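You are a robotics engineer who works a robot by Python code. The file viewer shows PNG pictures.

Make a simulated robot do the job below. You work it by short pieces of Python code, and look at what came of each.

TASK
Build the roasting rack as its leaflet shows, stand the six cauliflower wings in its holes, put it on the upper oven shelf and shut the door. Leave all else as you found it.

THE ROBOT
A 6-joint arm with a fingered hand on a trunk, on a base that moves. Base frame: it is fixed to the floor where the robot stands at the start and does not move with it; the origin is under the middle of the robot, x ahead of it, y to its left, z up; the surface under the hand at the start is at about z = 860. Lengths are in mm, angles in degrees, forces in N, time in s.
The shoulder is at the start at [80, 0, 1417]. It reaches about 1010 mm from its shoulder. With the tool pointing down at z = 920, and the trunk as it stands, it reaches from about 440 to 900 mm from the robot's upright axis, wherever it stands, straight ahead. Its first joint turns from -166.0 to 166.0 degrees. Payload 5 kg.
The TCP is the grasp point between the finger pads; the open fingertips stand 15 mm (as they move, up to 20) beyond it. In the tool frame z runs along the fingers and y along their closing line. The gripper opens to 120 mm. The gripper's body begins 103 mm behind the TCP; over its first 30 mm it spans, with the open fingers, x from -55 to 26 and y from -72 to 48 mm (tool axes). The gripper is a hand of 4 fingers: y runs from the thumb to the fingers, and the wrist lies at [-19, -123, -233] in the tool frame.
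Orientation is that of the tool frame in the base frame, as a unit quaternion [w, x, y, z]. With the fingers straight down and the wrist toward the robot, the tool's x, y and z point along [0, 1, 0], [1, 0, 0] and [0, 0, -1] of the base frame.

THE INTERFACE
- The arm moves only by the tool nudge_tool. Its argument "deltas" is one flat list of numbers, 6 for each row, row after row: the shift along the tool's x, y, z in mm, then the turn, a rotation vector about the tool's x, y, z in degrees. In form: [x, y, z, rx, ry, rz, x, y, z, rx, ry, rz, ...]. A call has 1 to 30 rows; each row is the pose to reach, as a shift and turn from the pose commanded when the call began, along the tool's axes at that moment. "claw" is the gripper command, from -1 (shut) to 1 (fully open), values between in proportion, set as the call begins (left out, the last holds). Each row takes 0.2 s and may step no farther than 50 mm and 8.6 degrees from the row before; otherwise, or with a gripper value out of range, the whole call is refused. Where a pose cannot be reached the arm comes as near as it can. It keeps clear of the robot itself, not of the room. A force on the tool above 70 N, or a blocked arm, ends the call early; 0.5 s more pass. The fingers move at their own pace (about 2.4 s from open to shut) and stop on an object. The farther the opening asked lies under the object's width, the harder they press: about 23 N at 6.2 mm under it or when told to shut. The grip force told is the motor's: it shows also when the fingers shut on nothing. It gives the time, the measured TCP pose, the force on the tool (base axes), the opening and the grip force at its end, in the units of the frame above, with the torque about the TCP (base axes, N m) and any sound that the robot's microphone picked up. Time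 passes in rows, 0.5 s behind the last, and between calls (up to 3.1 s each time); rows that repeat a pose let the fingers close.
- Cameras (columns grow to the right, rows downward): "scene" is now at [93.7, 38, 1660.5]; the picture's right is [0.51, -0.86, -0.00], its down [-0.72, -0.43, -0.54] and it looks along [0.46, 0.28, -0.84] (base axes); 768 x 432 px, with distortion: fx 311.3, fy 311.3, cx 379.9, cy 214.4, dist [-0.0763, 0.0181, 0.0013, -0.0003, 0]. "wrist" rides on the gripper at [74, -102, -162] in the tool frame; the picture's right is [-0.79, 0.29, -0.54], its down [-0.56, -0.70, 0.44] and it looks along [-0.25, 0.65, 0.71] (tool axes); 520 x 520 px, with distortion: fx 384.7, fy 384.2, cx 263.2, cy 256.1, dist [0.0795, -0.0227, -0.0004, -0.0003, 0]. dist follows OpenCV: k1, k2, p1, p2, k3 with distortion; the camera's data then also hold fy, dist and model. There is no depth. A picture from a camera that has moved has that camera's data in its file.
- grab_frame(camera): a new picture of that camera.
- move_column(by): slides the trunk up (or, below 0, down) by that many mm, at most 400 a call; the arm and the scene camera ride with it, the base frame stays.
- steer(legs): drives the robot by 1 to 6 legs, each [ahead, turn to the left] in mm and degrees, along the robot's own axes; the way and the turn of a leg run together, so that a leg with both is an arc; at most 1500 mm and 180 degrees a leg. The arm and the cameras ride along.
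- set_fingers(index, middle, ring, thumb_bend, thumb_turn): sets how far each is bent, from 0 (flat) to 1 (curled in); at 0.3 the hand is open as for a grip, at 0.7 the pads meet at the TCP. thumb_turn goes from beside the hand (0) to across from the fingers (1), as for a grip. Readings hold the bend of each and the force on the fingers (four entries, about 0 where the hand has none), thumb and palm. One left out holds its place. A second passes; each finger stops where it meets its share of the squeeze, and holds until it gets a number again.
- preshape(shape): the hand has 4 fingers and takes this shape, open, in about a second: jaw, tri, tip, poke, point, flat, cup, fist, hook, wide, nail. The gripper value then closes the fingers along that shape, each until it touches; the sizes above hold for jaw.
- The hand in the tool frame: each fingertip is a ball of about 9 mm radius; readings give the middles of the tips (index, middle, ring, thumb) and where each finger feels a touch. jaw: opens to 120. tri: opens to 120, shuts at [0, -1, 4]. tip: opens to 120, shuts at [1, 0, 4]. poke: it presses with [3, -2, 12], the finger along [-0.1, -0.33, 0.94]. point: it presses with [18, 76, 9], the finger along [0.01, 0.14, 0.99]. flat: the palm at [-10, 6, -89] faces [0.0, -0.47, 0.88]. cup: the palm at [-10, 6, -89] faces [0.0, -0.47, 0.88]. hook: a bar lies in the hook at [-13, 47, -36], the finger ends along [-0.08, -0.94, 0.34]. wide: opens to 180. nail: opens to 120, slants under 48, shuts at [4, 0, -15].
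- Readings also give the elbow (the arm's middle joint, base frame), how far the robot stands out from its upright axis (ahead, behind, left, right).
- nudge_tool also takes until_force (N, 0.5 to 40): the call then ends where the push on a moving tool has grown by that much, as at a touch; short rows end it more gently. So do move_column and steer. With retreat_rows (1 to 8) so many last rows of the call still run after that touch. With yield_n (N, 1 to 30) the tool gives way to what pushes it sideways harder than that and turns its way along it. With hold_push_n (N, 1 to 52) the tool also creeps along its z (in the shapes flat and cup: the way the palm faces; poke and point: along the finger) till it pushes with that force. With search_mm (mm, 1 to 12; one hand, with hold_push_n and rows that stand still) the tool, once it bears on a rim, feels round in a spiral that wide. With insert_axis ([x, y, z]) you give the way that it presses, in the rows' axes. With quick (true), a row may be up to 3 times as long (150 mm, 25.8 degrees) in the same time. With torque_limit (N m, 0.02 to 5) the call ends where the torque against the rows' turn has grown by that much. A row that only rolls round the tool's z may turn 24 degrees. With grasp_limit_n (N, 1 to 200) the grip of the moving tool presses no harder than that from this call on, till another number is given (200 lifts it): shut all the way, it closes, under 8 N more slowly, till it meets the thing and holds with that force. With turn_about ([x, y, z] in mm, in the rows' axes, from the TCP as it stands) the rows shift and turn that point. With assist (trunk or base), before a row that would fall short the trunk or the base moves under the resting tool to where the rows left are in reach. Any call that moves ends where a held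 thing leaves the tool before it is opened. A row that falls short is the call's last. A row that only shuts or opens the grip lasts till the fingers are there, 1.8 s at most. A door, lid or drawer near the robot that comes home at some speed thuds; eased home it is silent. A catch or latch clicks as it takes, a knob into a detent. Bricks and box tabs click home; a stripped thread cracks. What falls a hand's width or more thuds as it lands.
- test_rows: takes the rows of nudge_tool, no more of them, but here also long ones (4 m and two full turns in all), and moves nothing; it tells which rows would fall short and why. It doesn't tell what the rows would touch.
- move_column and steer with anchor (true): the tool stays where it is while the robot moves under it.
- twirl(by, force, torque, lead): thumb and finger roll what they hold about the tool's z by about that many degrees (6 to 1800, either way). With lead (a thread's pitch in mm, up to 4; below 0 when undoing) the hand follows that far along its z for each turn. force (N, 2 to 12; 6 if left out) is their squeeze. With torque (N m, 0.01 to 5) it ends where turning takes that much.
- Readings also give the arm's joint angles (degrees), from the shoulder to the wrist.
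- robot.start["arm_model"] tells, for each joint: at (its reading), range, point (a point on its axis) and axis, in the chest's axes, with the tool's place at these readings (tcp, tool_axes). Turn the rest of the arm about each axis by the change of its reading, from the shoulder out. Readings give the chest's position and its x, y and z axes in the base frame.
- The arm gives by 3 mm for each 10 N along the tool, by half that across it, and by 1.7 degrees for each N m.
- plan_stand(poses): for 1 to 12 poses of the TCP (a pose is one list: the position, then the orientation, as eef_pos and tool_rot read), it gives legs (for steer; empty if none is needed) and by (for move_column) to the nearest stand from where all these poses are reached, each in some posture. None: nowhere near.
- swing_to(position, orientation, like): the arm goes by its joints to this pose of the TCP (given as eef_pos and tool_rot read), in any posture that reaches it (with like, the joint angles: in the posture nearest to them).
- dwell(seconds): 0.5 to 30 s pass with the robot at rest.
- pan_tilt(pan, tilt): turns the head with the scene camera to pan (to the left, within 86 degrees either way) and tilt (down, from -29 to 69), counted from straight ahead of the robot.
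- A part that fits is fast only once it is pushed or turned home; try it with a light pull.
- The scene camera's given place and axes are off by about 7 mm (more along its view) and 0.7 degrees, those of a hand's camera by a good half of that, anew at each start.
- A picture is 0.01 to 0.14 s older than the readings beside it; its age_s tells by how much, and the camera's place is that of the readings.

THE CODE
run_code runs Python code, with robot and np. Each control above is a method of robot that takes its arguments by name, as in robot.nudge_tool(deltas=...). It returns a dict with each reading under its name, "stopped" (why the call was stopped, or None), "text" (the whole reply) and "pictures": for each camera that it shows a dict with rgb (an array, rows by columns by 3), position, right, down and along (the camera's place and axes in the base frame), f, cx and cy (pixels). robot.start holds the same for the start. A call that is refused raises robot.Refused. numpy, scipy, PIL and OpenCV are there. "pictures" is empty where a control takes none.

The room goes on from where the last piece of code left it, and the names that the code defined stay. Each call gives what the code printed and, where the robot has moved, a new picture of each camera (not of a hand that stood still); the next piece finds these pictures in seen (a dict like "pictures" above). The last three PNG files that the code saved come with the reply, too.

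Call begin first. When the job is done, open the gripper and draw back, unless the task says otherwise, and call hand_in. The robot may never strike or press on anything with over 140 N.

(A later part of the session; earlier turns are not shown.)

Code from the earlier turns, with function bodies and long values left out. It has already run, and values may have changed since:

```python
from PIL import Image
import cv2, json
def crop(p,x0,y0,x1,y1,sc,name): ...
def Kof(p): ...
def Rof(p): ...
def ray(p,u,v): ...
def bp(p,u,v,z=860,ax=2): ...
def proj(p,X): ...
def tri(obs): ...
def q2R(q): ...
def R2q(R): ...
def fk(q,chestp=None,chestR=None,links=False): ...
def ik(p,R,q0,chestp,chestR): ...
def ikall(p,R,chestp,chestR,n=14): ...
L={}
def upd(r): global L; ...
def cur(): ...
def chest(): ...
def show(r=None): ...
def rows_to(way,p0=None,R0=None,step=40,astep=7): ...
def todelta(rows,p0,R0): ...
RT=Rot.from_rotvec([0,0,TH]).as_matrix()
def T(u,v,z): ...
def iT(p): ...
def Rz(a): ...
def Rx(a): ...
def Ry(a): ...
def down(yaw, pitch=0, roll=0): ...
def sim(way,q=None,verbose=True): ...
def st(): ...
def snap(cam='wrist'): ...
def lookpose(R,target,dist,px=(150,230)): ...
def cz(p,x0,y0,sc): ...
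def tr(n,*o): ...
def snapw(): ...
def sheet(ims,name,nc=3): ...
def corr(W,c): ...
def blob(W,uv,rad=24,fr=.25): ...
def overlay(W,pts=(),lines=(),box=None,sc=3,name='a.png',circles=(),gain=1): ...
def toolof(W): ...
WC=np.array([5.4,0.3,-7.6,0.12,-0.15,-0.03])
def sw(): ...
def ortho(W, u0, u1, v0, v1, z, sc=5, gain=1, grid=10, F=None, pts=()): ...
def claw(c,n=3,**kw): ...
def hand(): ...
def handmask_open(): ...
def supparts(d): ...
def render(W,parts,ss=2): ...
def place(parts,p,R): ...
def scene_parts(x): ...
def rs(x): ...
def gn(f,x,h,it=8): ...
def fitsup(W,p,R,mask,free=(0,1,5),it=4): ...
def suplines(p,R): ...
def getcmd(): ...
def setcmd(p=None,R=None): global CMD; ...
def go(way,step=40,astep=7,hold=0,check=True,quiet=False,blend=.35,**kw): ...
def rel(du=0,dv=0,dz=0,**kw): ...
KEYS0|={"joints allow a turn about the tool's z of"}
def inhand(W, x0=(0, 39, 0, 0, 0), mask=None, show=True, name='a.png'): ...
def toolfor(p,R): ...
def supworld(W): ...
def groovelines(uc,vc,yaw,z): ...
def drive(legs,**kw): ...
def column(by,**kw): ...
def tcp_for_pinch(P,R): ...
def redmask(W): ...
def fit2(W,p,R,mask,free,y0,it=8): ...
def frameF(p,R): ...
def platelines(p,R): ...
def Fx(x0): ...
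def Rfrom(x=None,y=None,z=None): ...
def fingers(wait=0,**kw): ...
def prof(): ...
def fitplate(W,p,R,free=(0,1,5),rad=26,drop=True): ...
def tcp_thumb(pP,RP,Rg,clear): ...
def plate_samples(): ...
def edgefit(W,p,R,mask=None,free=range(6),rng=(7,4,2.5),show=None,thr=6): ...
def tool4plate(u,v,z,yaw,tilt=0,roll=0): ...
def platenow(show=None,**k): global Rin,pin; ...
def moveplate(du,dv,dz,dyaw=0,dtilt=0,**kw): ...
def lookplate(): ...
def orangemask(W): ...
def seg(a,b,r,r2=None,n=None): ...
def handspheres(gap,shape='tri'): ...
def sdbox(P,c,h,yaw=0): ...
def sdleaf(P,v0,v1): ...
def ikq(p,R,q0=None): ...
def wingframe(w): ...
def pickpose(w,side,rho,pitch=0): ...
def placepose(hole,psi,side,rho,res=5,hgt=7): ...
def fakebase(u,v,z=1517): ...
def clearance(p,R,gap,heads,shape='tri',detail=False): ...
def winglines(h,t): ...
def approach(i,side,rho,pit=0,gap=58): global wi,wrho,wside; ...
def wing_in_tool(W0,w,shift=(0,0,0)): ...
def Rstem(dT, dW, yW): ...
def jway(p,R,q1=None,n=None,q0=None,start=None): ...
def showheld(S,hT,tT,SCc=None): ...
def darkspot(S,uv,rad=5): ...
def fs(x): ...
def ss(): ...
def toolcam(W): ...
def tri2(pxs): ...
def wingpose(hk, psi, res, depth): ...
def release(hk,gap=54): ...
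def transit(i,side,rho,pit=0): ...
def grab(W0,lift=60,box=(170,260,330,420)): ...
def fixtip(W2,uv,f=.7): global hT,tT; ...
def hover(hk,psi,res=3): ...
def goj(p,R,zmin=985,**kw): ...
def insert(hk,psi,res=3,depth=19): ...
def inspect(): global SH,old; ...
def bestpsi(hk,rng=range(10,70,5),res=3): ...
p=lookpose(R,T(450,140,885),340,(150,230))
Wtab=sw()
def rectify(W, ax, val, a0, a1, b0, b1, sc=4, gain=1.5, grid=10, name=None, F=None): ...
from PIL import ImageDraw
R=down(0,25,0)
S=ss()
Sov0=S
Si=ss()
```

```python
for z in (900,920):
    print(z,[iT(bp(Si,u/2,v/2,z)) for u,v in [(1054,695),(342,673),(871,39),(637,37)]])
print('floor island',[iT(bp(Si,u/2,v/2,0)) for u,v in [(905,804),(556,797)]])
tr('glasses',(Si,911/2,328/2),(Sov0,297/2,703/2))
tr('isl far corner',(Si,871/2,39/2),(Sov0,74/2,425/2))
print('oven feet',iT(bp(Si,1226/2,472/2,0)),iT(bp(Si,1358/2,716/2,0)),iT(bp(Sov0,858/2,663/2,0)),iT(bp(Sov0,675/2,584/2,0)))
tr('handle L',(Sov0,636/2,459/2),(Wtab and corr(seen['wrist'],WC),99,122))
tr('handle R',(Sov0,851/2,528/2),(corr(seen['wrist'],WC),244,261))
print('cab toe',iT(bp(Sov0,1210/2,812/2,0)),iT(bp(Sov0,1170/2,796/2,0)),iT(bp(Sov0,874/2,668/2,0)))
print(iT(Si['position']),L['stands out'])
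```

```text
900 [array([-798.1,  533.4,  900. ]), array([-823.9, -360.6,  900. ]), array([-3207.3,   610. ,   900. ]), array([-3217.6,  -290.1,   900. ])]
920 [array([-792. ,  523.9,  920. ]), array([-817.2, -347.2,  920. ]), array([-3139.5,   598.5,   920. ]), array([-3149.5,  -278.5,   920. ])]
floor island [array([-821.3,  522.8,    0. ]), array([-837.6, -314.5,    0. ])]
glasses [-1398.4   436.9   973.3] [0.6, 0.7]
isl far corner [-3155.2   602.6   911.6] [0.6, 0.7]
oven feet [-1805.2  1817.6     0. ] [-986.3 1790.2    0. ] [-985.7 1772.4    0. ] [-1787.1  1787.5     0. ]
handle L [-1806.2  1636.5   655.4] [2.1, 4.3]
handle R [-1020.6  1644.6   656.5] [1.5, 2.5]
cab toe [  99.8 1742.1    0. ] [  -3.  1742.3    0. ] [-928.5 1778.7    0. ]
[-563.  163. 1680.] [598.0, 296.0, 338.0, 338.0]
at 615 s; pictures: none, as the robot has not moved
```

```python
def basepose():
    x,y,h=L['robot x, y, heading'];return iT([x,y,0])[:2],h-7.4
def wrap(a): return (a+180)%360-180
def driveto(u,v,h=None,back=False,**kw):
    b,h0=basepose();d=np.array([u,v])-b;D=np.linalg.norm(d);a=np.degrees(np.arctan2(d[1],d[0]))
    if back: a=a+180;D=-D
    t=wrap(a-h0)
    if abs(t)>.7: drive([[0,float(t)]],**kw)
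    if L['stopped']: return
    drive([[float(D),0]],**kw)
    if L['stopped']: return
    if h is not None:
        t=wrap(h-basepose()[1])
        if abs(t)>.7: drive([[0,float(t)]],**kw)
driveto(-449,750)
driveto(-750,1020)
upd(robot.pan_tilt(pan=0,tilt=42)); Sov1=ss()
Image.fromarray(Sov1['rgb']).resize((1536,864),Image.LANCZOS).save('a.png')
```

```text
base uv [-453.1  144.4] head 90.1 None
base uv [-447.2  758.2] head 89.8 None
base uv [-455.1  753.3] head 138.6 None
base uv [-753.5 1021.1] head 139.1 None
at 629 s; pictures: scene, wrist, a.png
```

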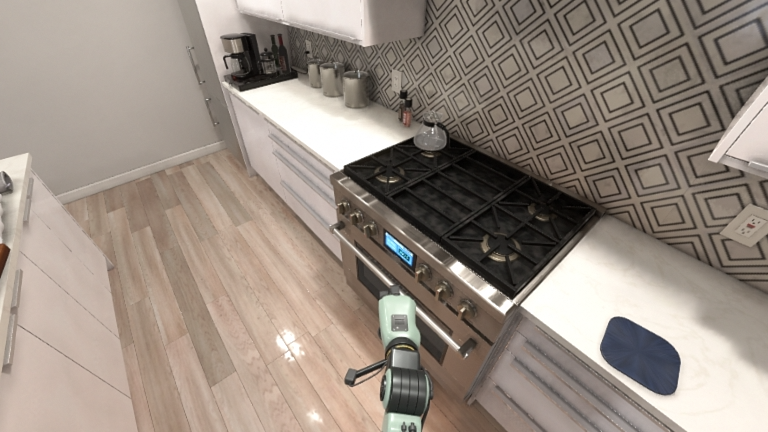

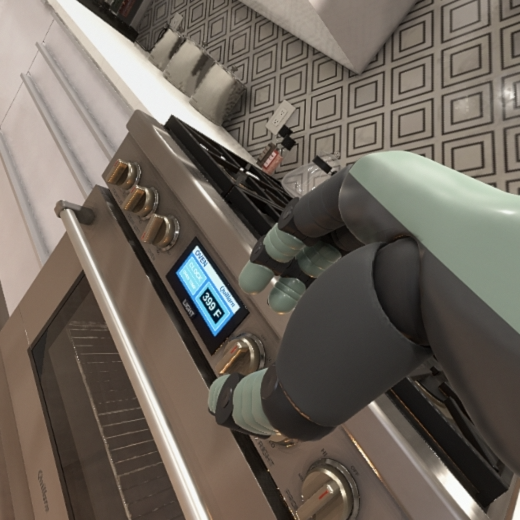

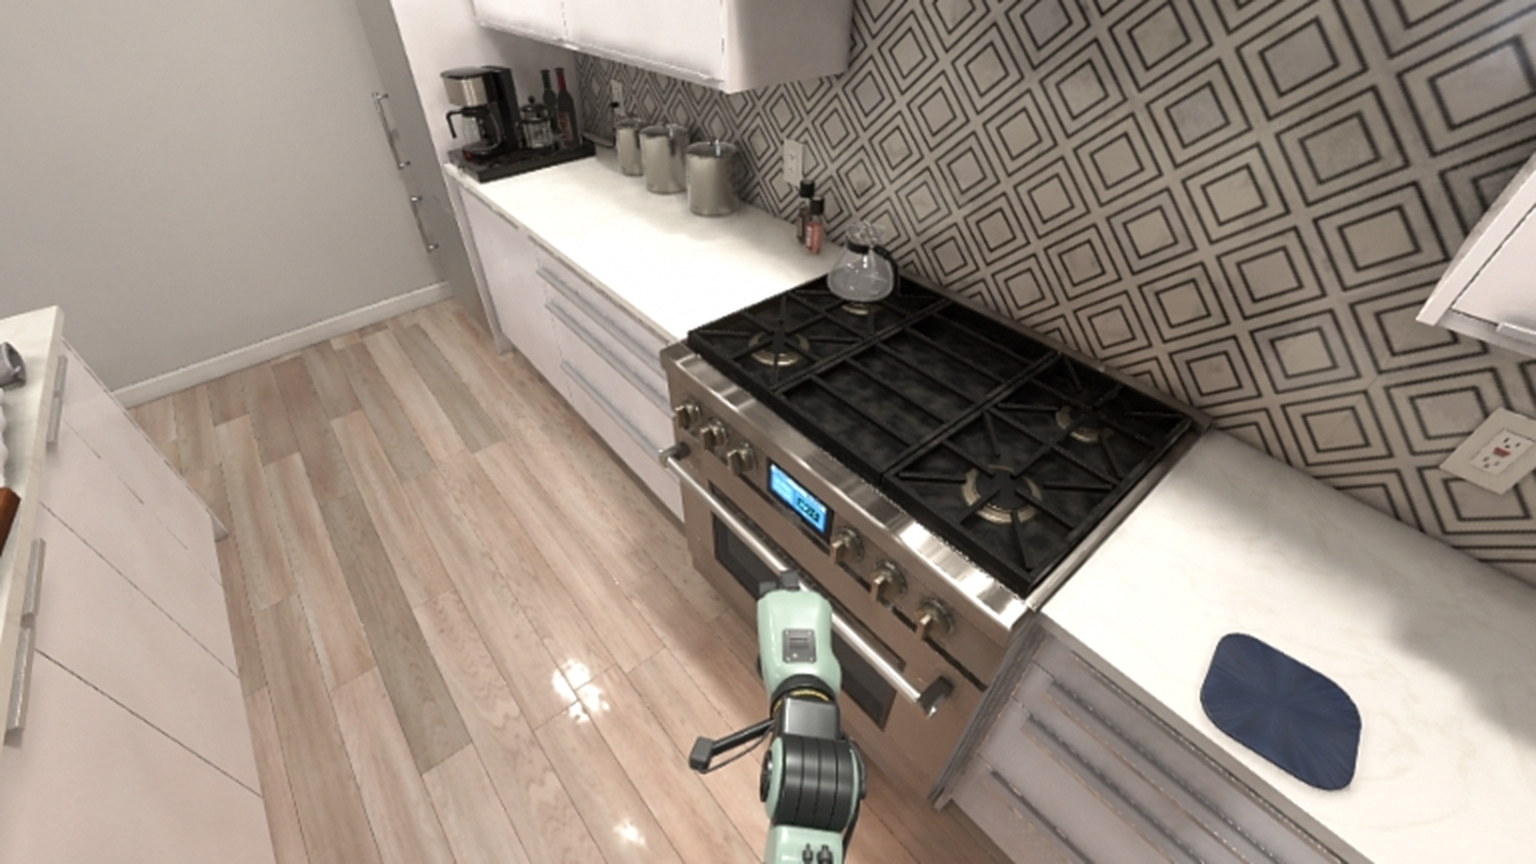

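```python
Wov1=sw()
driveto(-1300,980,h=None)
drive([[0,float(wrap(88.2-basepose()[1]))]])
column(-300)
upd(robot.pan_tilt(pan=0,tilt=45)); Sov2=ss(); Wov2=sw(); st()
Image.fromarray(Sov2['rgb']).resize((1536,864),Image.LANCZOS).save('a.png')
```

```text
base uv [-754.5 1020.9] head -176.2 None
base uv [-1304.3   986.2] head -176.6 None
base uv [-1304.7   985.7] head 89.2 None
chest z 1128.3 None
t 645.1 uvz [-1271.3  1531.2   694.5] y [0.018, 0.863, 0.505] z [0.011, 0.504, -0.863] F [ 1.1 -0.   0.3] T [-0.01, -0.02, 0.01] gap 49.2 grip 0.1 q [10.0, -17.0, 0.0, 131.0, 11.0, -48.0, -11.0] stop None
at 645 s; pictures: scene, wrist, a.png
```

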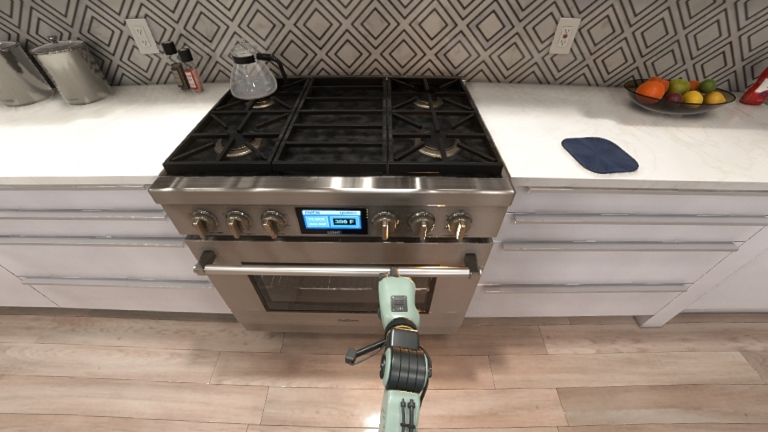

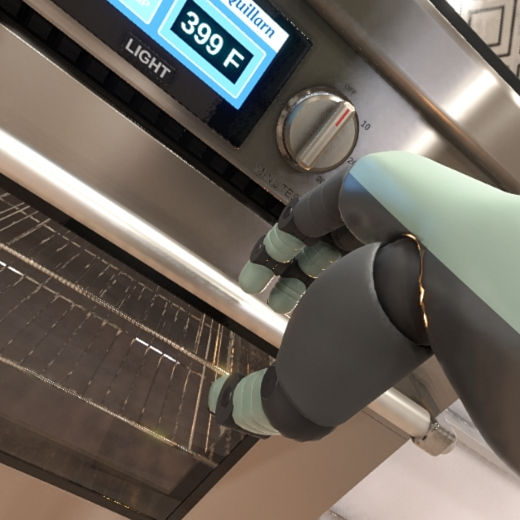

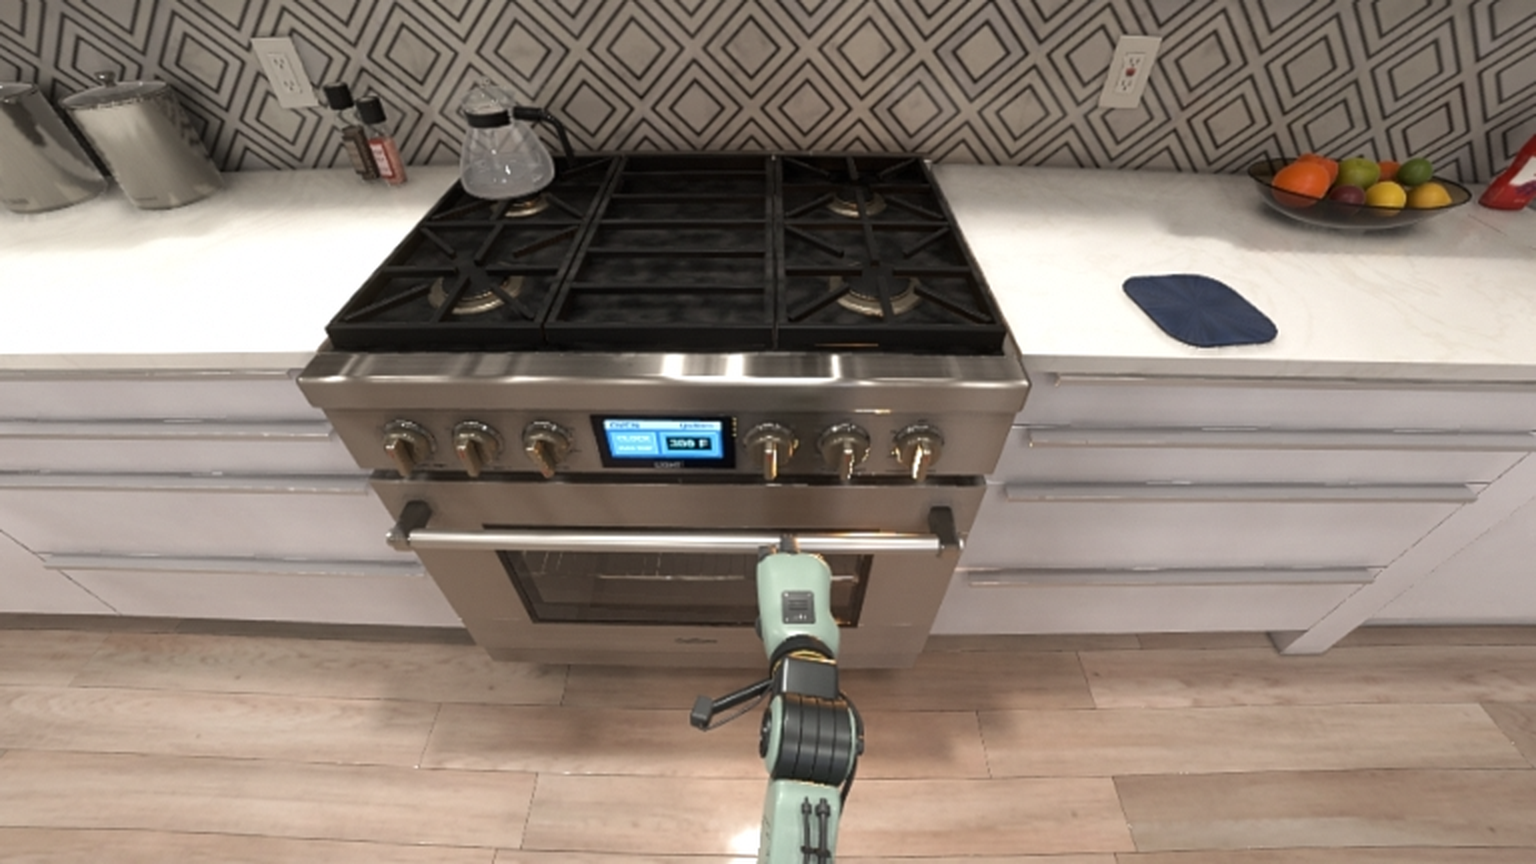

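```python
a=overlay(Sov0,box=(300,190,460,350),sc=5,name=None,gain=1.3)
b=overlay(Sov2,box=(170,200,510,360),sc=4.5,name='b.png',gain=1.3)
c=overlay(Sov1,box=(310,200,530,420),sc=3.6364,name=None,gain=1.3)
sheet([a,c],'a.png',2)
overlay(Wov1,box=(0,150,300,520),sc=3,name='c.png',gain=1.3);
```

```text
at 645 s; pictures: b.png, a.png, c.png
```

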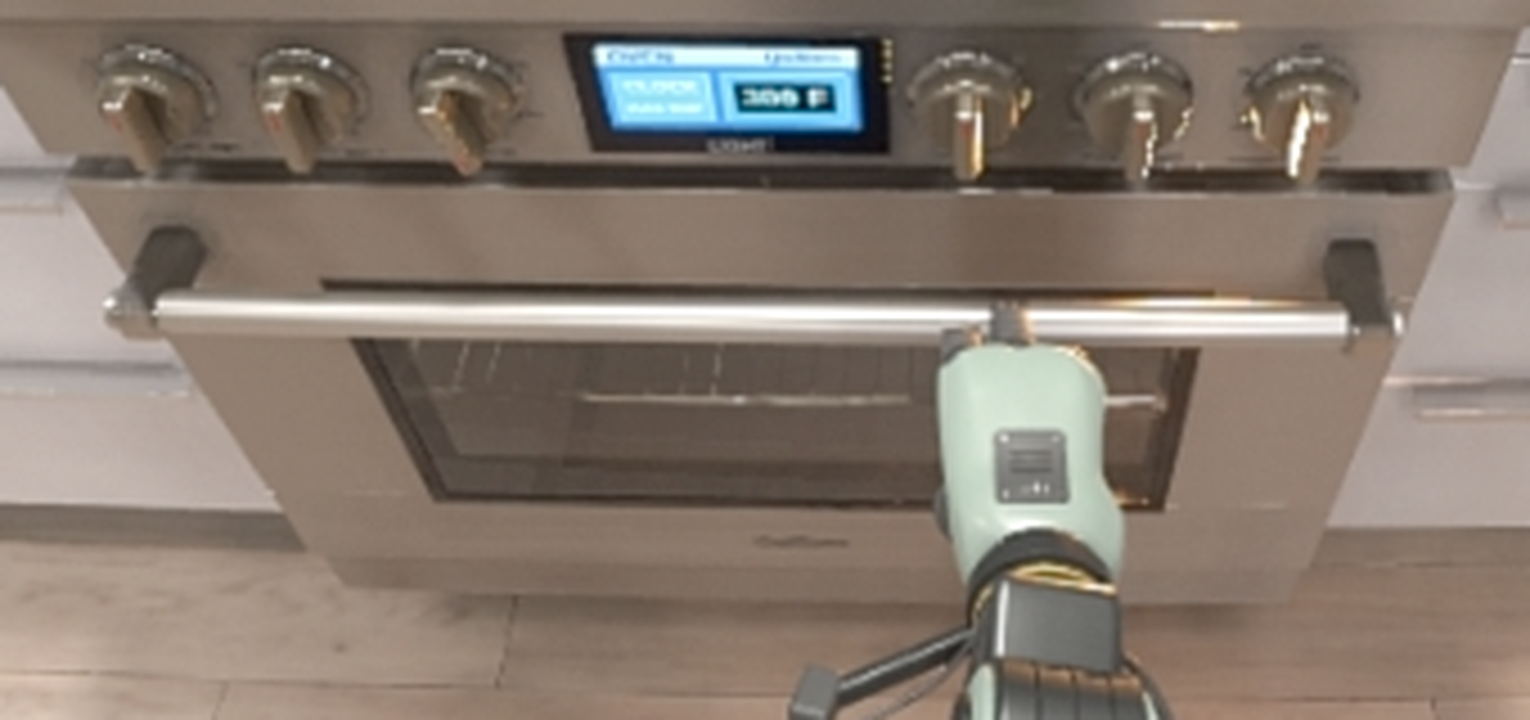

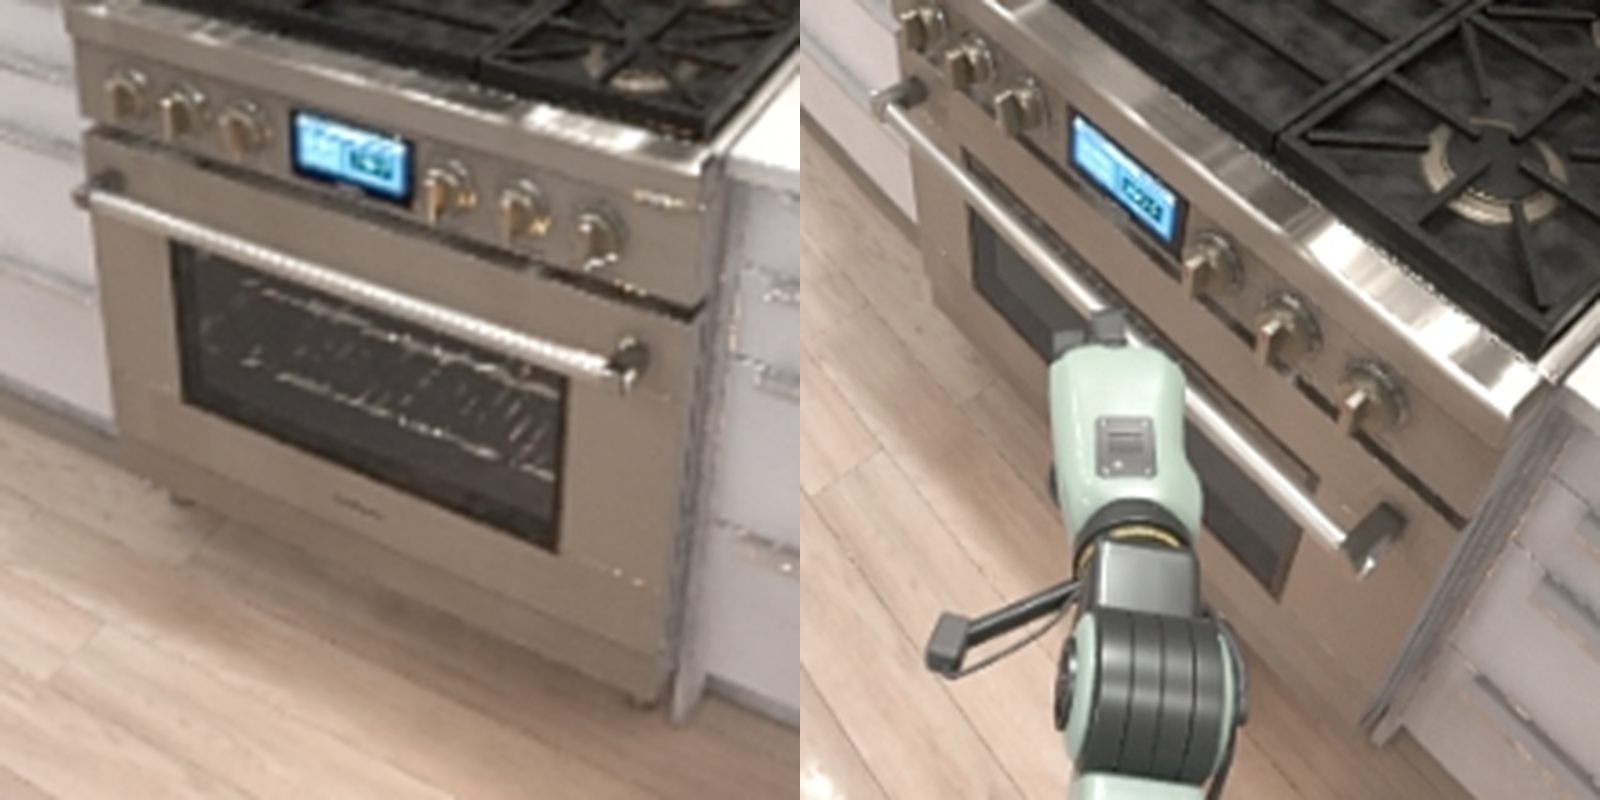

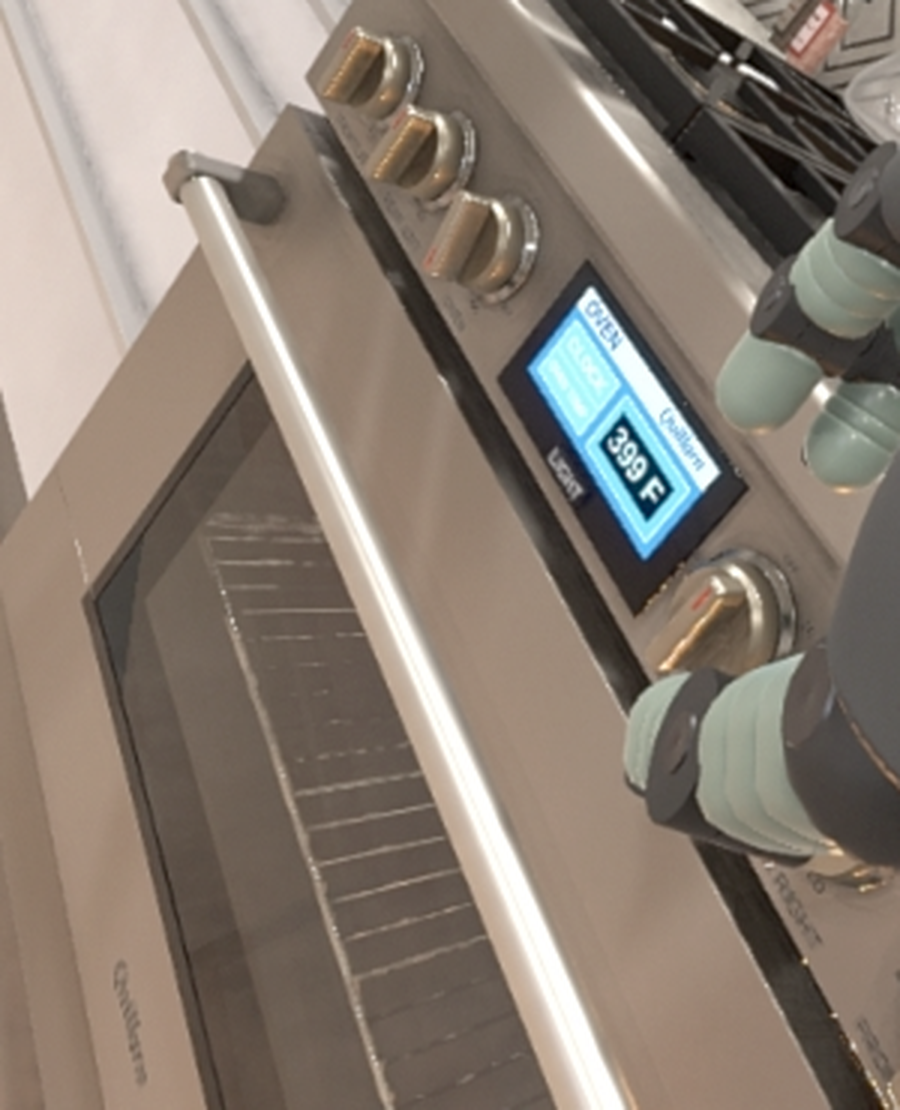

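```python
def px(W,x0,y0,sc,dx=0): return lambda x,y:(W,x0+(x-dx)/sc-.5,y0+y/sc-.5)
A=px(Sov0,300,190,5);B=px(Sov2,170,200,4.5);C=px(Sov1,310,200,3.6364,800);D=px(Wov1,0,150,3)
P={}
P['winBL']=tr('win BL',A(180,402),B(432,501),C(972,292),D(83,601))
P['winBR']=tr('win BR',A(557,553),B(1163,511),C(1279,601))
P['winTL']=tr('win TL',B(320,281),C(961,147))
P['winTR']=tr('win TR',B(1216,290),C(1319,480))
P['doorTL']=tr('door TL',A(83,136),B(66,181),D(288,104))
P['doorTR']=tr('door TR',A(692,321),B(1453,194),C(1459,528))
P['doorBL']=tr('door BL',A(118,432),B(306,553))
P['doorBR']=tr('door BR',A(667,657),B(1313,570))
P['barL']=tr('bar L',A(92,200),B(160,312),C(897,117),D(200,190))
P['barR']=tr('bar R',A(607,370),B(1346,325),C(1341,543))
tr('disp BL',A(299,165),B(611,129),C(1071,158),D(527,370))
tr('disp BR',A(405,194),B(861,131),C(1170,243),D(645,561),(Wov2,237,109));
```

```text
win BL [-1727.1  1710.    297.5] [0.3, 1.1, 0.9, 0.8]
win BR [-1107.2  1695.3   299.8] [0.1, 0.5, 0.3]
win TL [-1733.   1715.4   600.7] [0.6, 0.4]
win TR [-1106.7  1691.4   611.5] [0.5, 0.4]
door TL [-1866.6  1712.6   710.4] [0.7, 1.3, 1.4]
door TR [-965.1 1694.9  711. ] [0.8, 0.8, 0.8]
door BL [-1888.4  1738.4   157.7] [0.9, 1.8]
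door BR [-950.7 1698.5  183.5] [1.1, 1.7]
bar L [-1802.6  1654.6   650.1] [0.2, 1.6, 2.1, 2.3]
bar R [-1038.5  1631.2   657.8] [0.7, 0.6, 0.7]
disp BL [-1497.5  1702.4   769.3] [0.7, 0.1, 1.0, 0.7]
disp BR [-1343.4  1699.    770.7] [0.9, 0.7, 0.5, 1.6, 2.3]
at 645 s; pictures: none, as the robot has not moved
```

```python
RT_tab=Rz(7.4).copy(); OR=np.zeros(3); HD=7.4
FR={'table':(7.4,np.zeros(3)),'oven':(7.4+88.65,RT_tab@np.array([-1416,1703.5,0.]))}
def setframe(n):
    global RT,OR,HD,FRAME
    HD,OR=FR[n];RT=Rz(HD);FRAME=n
def T(u,v,z): return RT@np.array([u,v,z],float)+OR
def iT(p): return (np.array(p,float)-OR)@RT
def V(u,v,z): return RT@np.array([u,v,z],float)
def iV(p): return np.array(p,float)@RT
def rel(du=0,dv=0,dz=0,**kw):
    p,R=getcmd();return go([(p+V(du,dv,dz),R)],**kw)
def st():
    p,R=cur();R=RT.T@R
    ex={k:v for k,v in L.items() if k not in KEYS0}
    print('t',L['t'],'uvz',iT(p),'y',np.round(R[:,1],3).tolist(),'z',np.round(R[:,2],3).tolist(),'F',iV(L.get('mean force',L['ft_force'])),'T',np.round(iV(L['wrist_torque']),2).tolist(),'gap',L['finger_gap'],'grip',L['grip_force'],'q',np.round(L['joint angles']).tolist(),'stop',L['stopped'],ex or '')
def basepose():
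    x,y,h=L['robot x, y, heading'];return iT([x,y,0])[:2],wrap(h-HD)
def drive(legs,**kw):
    r=upd(robot.steer(legs=legs,**kw));setcmd();b,h=basepose();print('base uv',b,'head',round(h,1),r['stopped'],{k:v for k,v in L.items() if k not in KEYS0} or '')
def fakechest(u,v,h,z): return T(u,v,z),RT@Rz(h)
def ikat(ch,p,R,q0=None):
    cp,cR=ch
    if q0 is not None:
        q,e=ik(p,R,np.array(q0,float),cp,cR);return q,e
    return ikall(p,R,cp,cR)
def rectify(W,ax,val,a0,a1,b0,b1,sc=4,gain=1.5,grid=10,name=None):
    A=np.arange(a0,a1,np.sign(a1-a0)/sc);B=np.arange(b1,b0,-1/sc);AA,BB=np.meshgrid(A,B);C=np.full_like(AA,val)
    P=np.stack({'u':[C,AA,BB],'v':[AA,C,BB],'z':[BB,AA,C]}[ax],-1).reshape(-1,3)@RT.T+OR
    cc=(P-np.array(W['position']))@Rof(W);x=cc[:,0]/cc[:,2];y=cc[:,1]/cc[:,2];k1,k2,p1,p2,k3=W['dist'];r2=x*x+y*y;f=1+k1*r2+k2*r2*r2
    mx=(x*f+2*p1*x*y+p2*(r2+2*x*x))*W['f']+W['cx'];my=(y*f+p1*(r2+2*y*y)+2*p2*x*y)*W['fy']+W['cy'];mx[(cc[:,2]<0)|(r2>2.6)]=-100
    im=cv2.remap(W['rgb'],mx.reshape(AA.shape).astype(np.float32),my.reshape(AA.shape).astype(np.float32),cv2.INTER_CUBIC);im=np.clip(255*(im/255.)**(1/gain),0,255).astype(np.uint8)
    im=Image.fromarray(im);d=ImageDraw.Draw(im)
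    for a in np.arange(np.ceil(min(a0,a1)/grid)*grid,max(a0,a1),grid):
        x=abs(a-a0)*sc;d.line([(x,0),(x,8)],fill=(0,255,255));d.text((x+2,8),str(int(a)),fill=(0,255,255))
        for b in np.arange(np.ceil(b0/grid)*grid,b1,grid): y=(b1-b)*sc;d.ellipse([x-1,y-1,x+1,y+1],fill=(0,255,255))
    for b in np.arange(np.ceil(b0/grid)*grid,b1,grid): d.text((2,(b1-b)*sc-5),str(int(b)),fill=(0,255,255))
    if name: im.save(name)
    return np.array(im)
setframe('oven'); st(); print(basepose())
HINGE=np.array([15.,190.]); BAR=np.array([-62.,656.])
def doorpt(th,uz):
    d=np.array(uz,float)-HINGE;c,s=np.cos(np.radians(th)),np.sin(np.radians(th));return HINGE+[d[0]*c-d[1]*s,d[0]*s+d[1]*c]
def barpose(th,pitch,v=-40,depth=12,yaw=0):
    b=doorpt(th,BAR);R=down(yaw,pitch);return T(b[0],v,b[1])+R[:,2]*depth,R
for stand in [(-760,-660,55,760),(-760,-660,55,900)]:
    ch=fakechest(*stand);print(stand)
    for th,pi in [(0,45),(20,50),(40,55),(60,60),(70,60)]:
        p,R=barpose(th,pi);print(th,iT(p),[np.round(q).tolist() for q in ikat(ch,p,R)])
rectify(Sov2,'u',0,500,-500,100,950,sc=1.2,grid=50,name='a.png');
```

```text
t 645.1 uvz [-168.9 -148.7  694.5] y [0.863, 0.002, 0.505] z [0.505, 0.001, -0.863] F [-0.  -1.1  0.3] T [-0.02, 0.01, 0.01] gap 49.2 grip 0.1 q [10.0, -17.0, 0.0, 131.0, 11.0, -48.0, -11.0] stop None 
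(array([-715. , -128.2]), 0.549999999999983)
(-760, -660, 55, 760)
0 [-53.5 -40.  647.5] [[2.0, 58.0, 0.0, 64.0, 119.0, 64.0, -132.0], [2.0, 58.0, 0.0, 64.0, -61.0, -64.0, 48.0]]
20 [-207.5  -40.   593.8] [[-10.0, 41.0, 0.0, 86.0, 108.0, 72.0, -130.0], [-10.0, 41.0, 0.0, 86.0, -72.0, -72.0, 50.0]]
40 [-333.7  -40.   490.6] [[-22.0, 28.0, 0.0, 87.0, 93.0, 78.0, -115.0], [-22.0, 28.0, 0.0, 87.0, -87.0, -78.0, 65.0]]
60 [-416.7  -40.   350.3] [[-31.0, 23.0, 0.0, 66.0, 83.0, 86.0, -89.0], [-31.0, 23.0, 0.0, 66.0, -97.0, -86.0, 91.0]]
70 [-438.8  -40.   271. ] [[-34.0, 27.0, 0.0, 46.0, 83.0, 91.0, -73.0], [-34.0, 27.0, 0.0, 46.0, -97.0, -91.0, 107.0]]
(-760, -660, 55, 900)
0 [-53.5 -40.  647.5] [[2.0, 50.0, 0.0, 56.0, 111.0, 57.0, -115.0], [2.0, 50.0, 0.0, 56.0, -69.0, -57.0, 65.0]]
20 [-207.5  -40.   593.8] [[-10.0, 33.0, 0.0, 75.0, 101.0, 67.0, -111.0], [-10.0, 33.0, 0.0, 75.0, -79.0, -67.0, 69.0]]
40 [-333.7  -40.   490.6] [[-22.0, 25.0, 0.0, 68.0, 89.0, 77.0, -92.0], [-22.0, 25.0, 0.0, 68.0, -91.0, -77.0, 88.0]]
60 [-416.7  -40.   350.3] []
70 [-438.8  -40.   271. ] []
at 645 s; pictures: a.png
```

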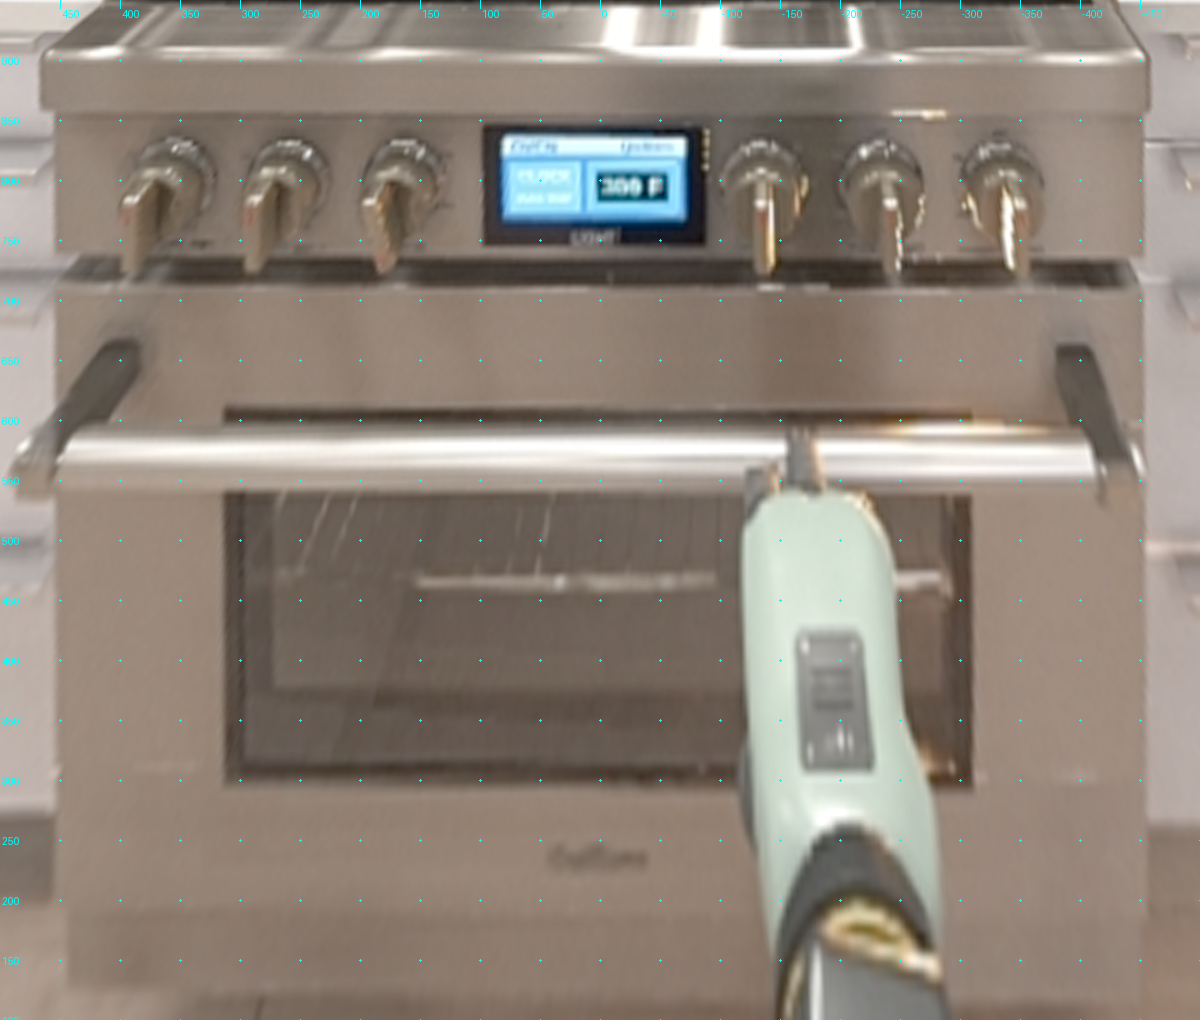

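```python
driveto(-760,-660,h=55,back=True)
upd(robot.pan_tilt(pan=0,tilt=40))
st()
```

```text
base uv [-718.  -127.7] head 85.8 None 
base uv [-757.1 -663.7] head 86.1 None 
base uv [-754.1 -663.5] head 54.8 None 
t 656.1 uvz [-417.5 -232.1  694.7] y [0.508, 0.698, 0.504] z [0.296, 0.408, -0.864] F [ 0.1 -0.   0.2] T [-0.01, -0.01, 0.03] gap 49.2 grip 0.0 q [10.0, -16.0, 0.0, 131.0, 12.0, -48.0, -11.0] stop None
at 656 s; pictures: scene, wrist
```

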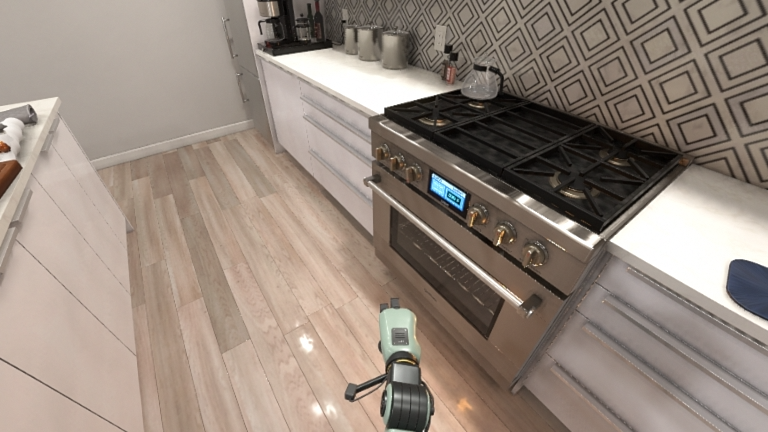

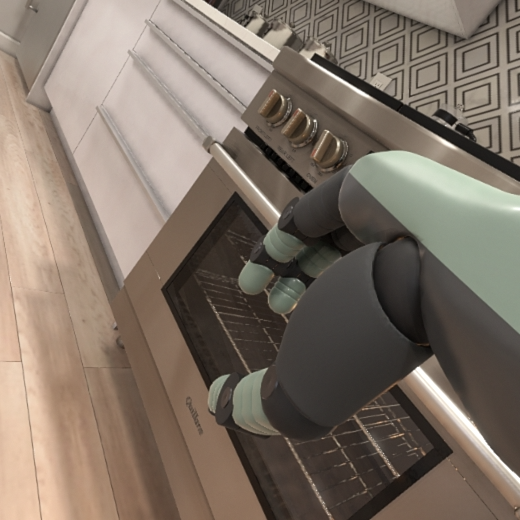

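```python
upd(robot.preshape(shape='jaw')); claw(0,3,grasp_limit_n=200); setcmd()
p,R=barpose(0,45); pre=p+V(-130,-60,60)
print(iT(pre),ikq(pre,R))
goj(pre,R,zmin=650)
column(-200,anchor=True); st()
column(-130,anchor=True); st()
```

```text
[-183.5 -100.   707.5] [ -5.5  25.5   0.   72.3 -76.6 -62.1  76.7]
t 661.2 uvz [-183.7 -101.3  707.7] y [0.706, 0.001, 0.708] z [0.708, -0.002, -0.706] F [-0.8  0.6 -0.1] T [-0.01, 0.0, 0.01] gap 59.4 grip 0.0 q [-6.0, 25.0, 0.0, 72.0, -77.0, -62.0, 77.0] stop None 
chest z 927.9 None
t 664.6 uvz [-183.7 -101.3  708.2] y [0.706, 0.001, 0.708] z [0.708, -0.002, -0.706] F [ 0.2 -0.3  0.6] T [-0.03, -0.01, 0.04] gap 59.4 grip 0.0 q [-6.0, 34.0, 0.0, 94.0, -65.0, -72.0, 47.0] stop None 
chest z 801.6 None
t 667.1 uvz [-183.6 -100.9  708.6] y [0.704, 0.002, 0.71] z [0.71, -0.002, -0.704] F [-0.7  0.1  0.2] T [-0.04, -0.01, 0.0] gap 59.4 grip 0.1 q [-6.0, 45.0, 0.0, 98.0, -61.0, -79.0, 32.0] stop None
at 667 s; pictures: scene, wrist
```

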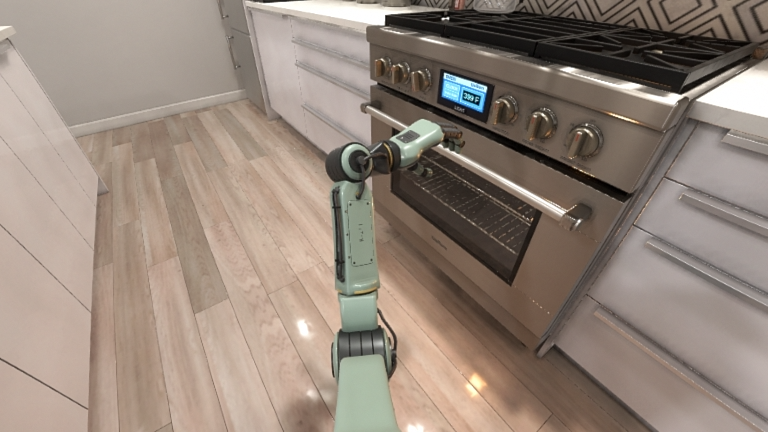

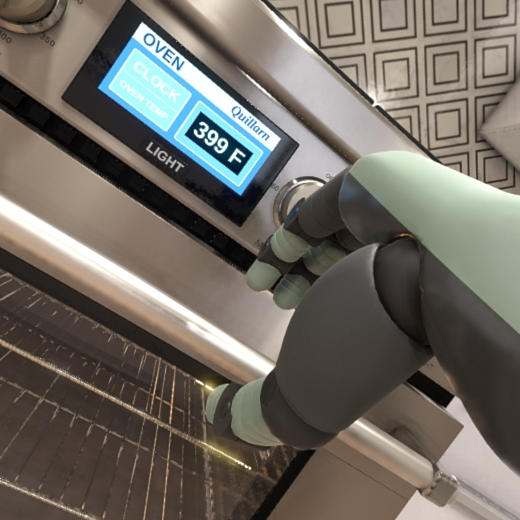

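```python
Wb1=sw(); Sb1=ss()
rel(0,60,-150,hold=1); Wb2=sw()
a=rectify(Wb1,'u',-62,120,-20,610,700,sc=5.5,grid=10,gain=1.2)
b=rectify(Wb2,'u',-62,120,-20,610,700,sc=5.5,grid=10,gain=1.2)
sheet([a,b],'a.png',2)
a=rectify(Wb1,'u',70,200,-100,350,650,sc=2.6,grid=20,gain=1.5)
b=rectify(Wb2,'u',70,200,-100,350,650,sc=2.6,grid=20,gain=1.5)
sheet([a,b],'b.png',2)
print(iT(Wb1['position']),iT(Wb2['position']))
```

```text
t 668.5 uvz [-182.8  -39.6  557.5] y [0.704, 0.002, 0.71] z [0.71, -0.002, -0.704] F [ 0.   0.3 -0.1] T [0.01, 0.02, -0.01] gap 59.4 grip 0.0 q [-8.0, 39.0, 0.0, 79.0, -70.0, -71.0, 57.0] stop None 
[-377.4  -28.8  753.3] [-376.5   29.9  601.1]
at 669 s; pictures: scene, wrist, a.png, b.png
```

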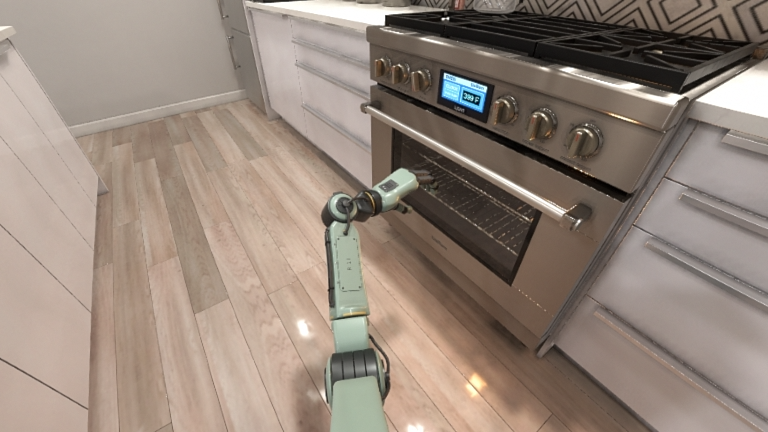

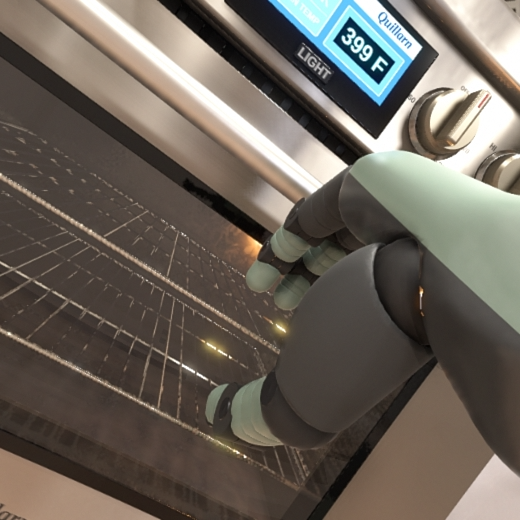

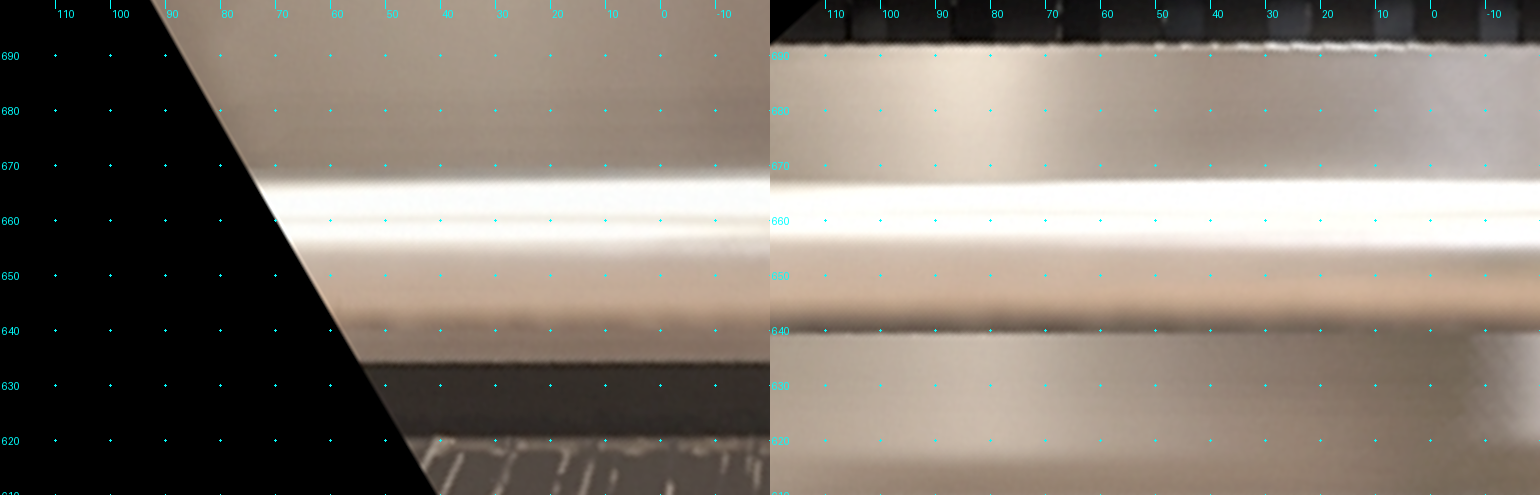

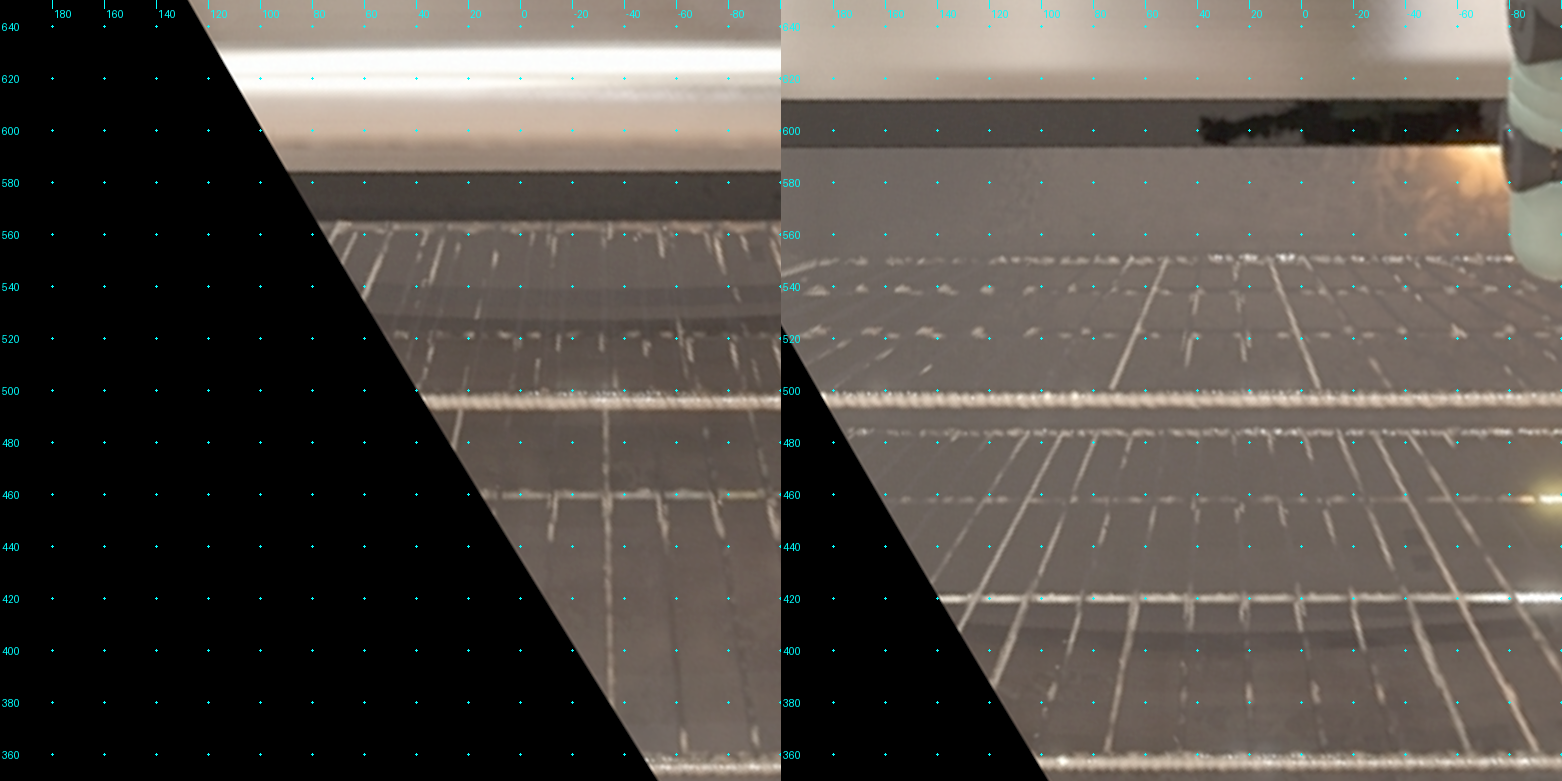

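```python
BAR=np.array([-62.,654.])
p,R=barpose(0,45,v=-20,depth=14)
go([(T(-183,-30,700),R),(p-R[:,2]*70,R)],claw=54/60-1)
go([(p,R)],step=10,until_force=5,hold=1); hand()
W=sw(); S=ss()
u,v=proj(S,p)[0].astype(int)
overlay(S,box=(u-80,v-60,u+80,v+60),sc=7,gain=1.3);
```

```text
t 670.5 uvz [-102.3  -22.3  693.4] y [0.709, -0.002, 0.705] z [0.705, 0.001, -0.709] F [ 0.4  0.3 -1. ] T [0.01, 0.01, -0.01] gap 54.7 grip 0.0 q [-3.0, 57.0, 0.0, 68.0, -63.0, -69.0, 48.0] stop None 
t 673.8 uvz [-52.4 -21.1 642.9] y [0.709, -0.0, 0.705] z [0.705, 0.002, -0.709] F [ 0.4 -0.4  0. ] T [0.03, 0.01, 0.01] gap 54.7 grip 0.0 q [1.0, 58.0, 0.0, 57.0, -65.0, -62.0, 57.0] stop None 
gap 54.7 grip 0.0 bend [0.52, 0.52, 0.52, 0.52, 1.0] ff [0.0, 0.0, 0.0, 0.0, 0.0, 0.0] tips [[7.2, 36.3, 5.3], [-13.4, 36.7, 3.8], [-35.3, 36.7, 0.0], [-0.2, -37.1, 3.8]] {}
at 674 s; pictures: scene, wrist, a.png
```

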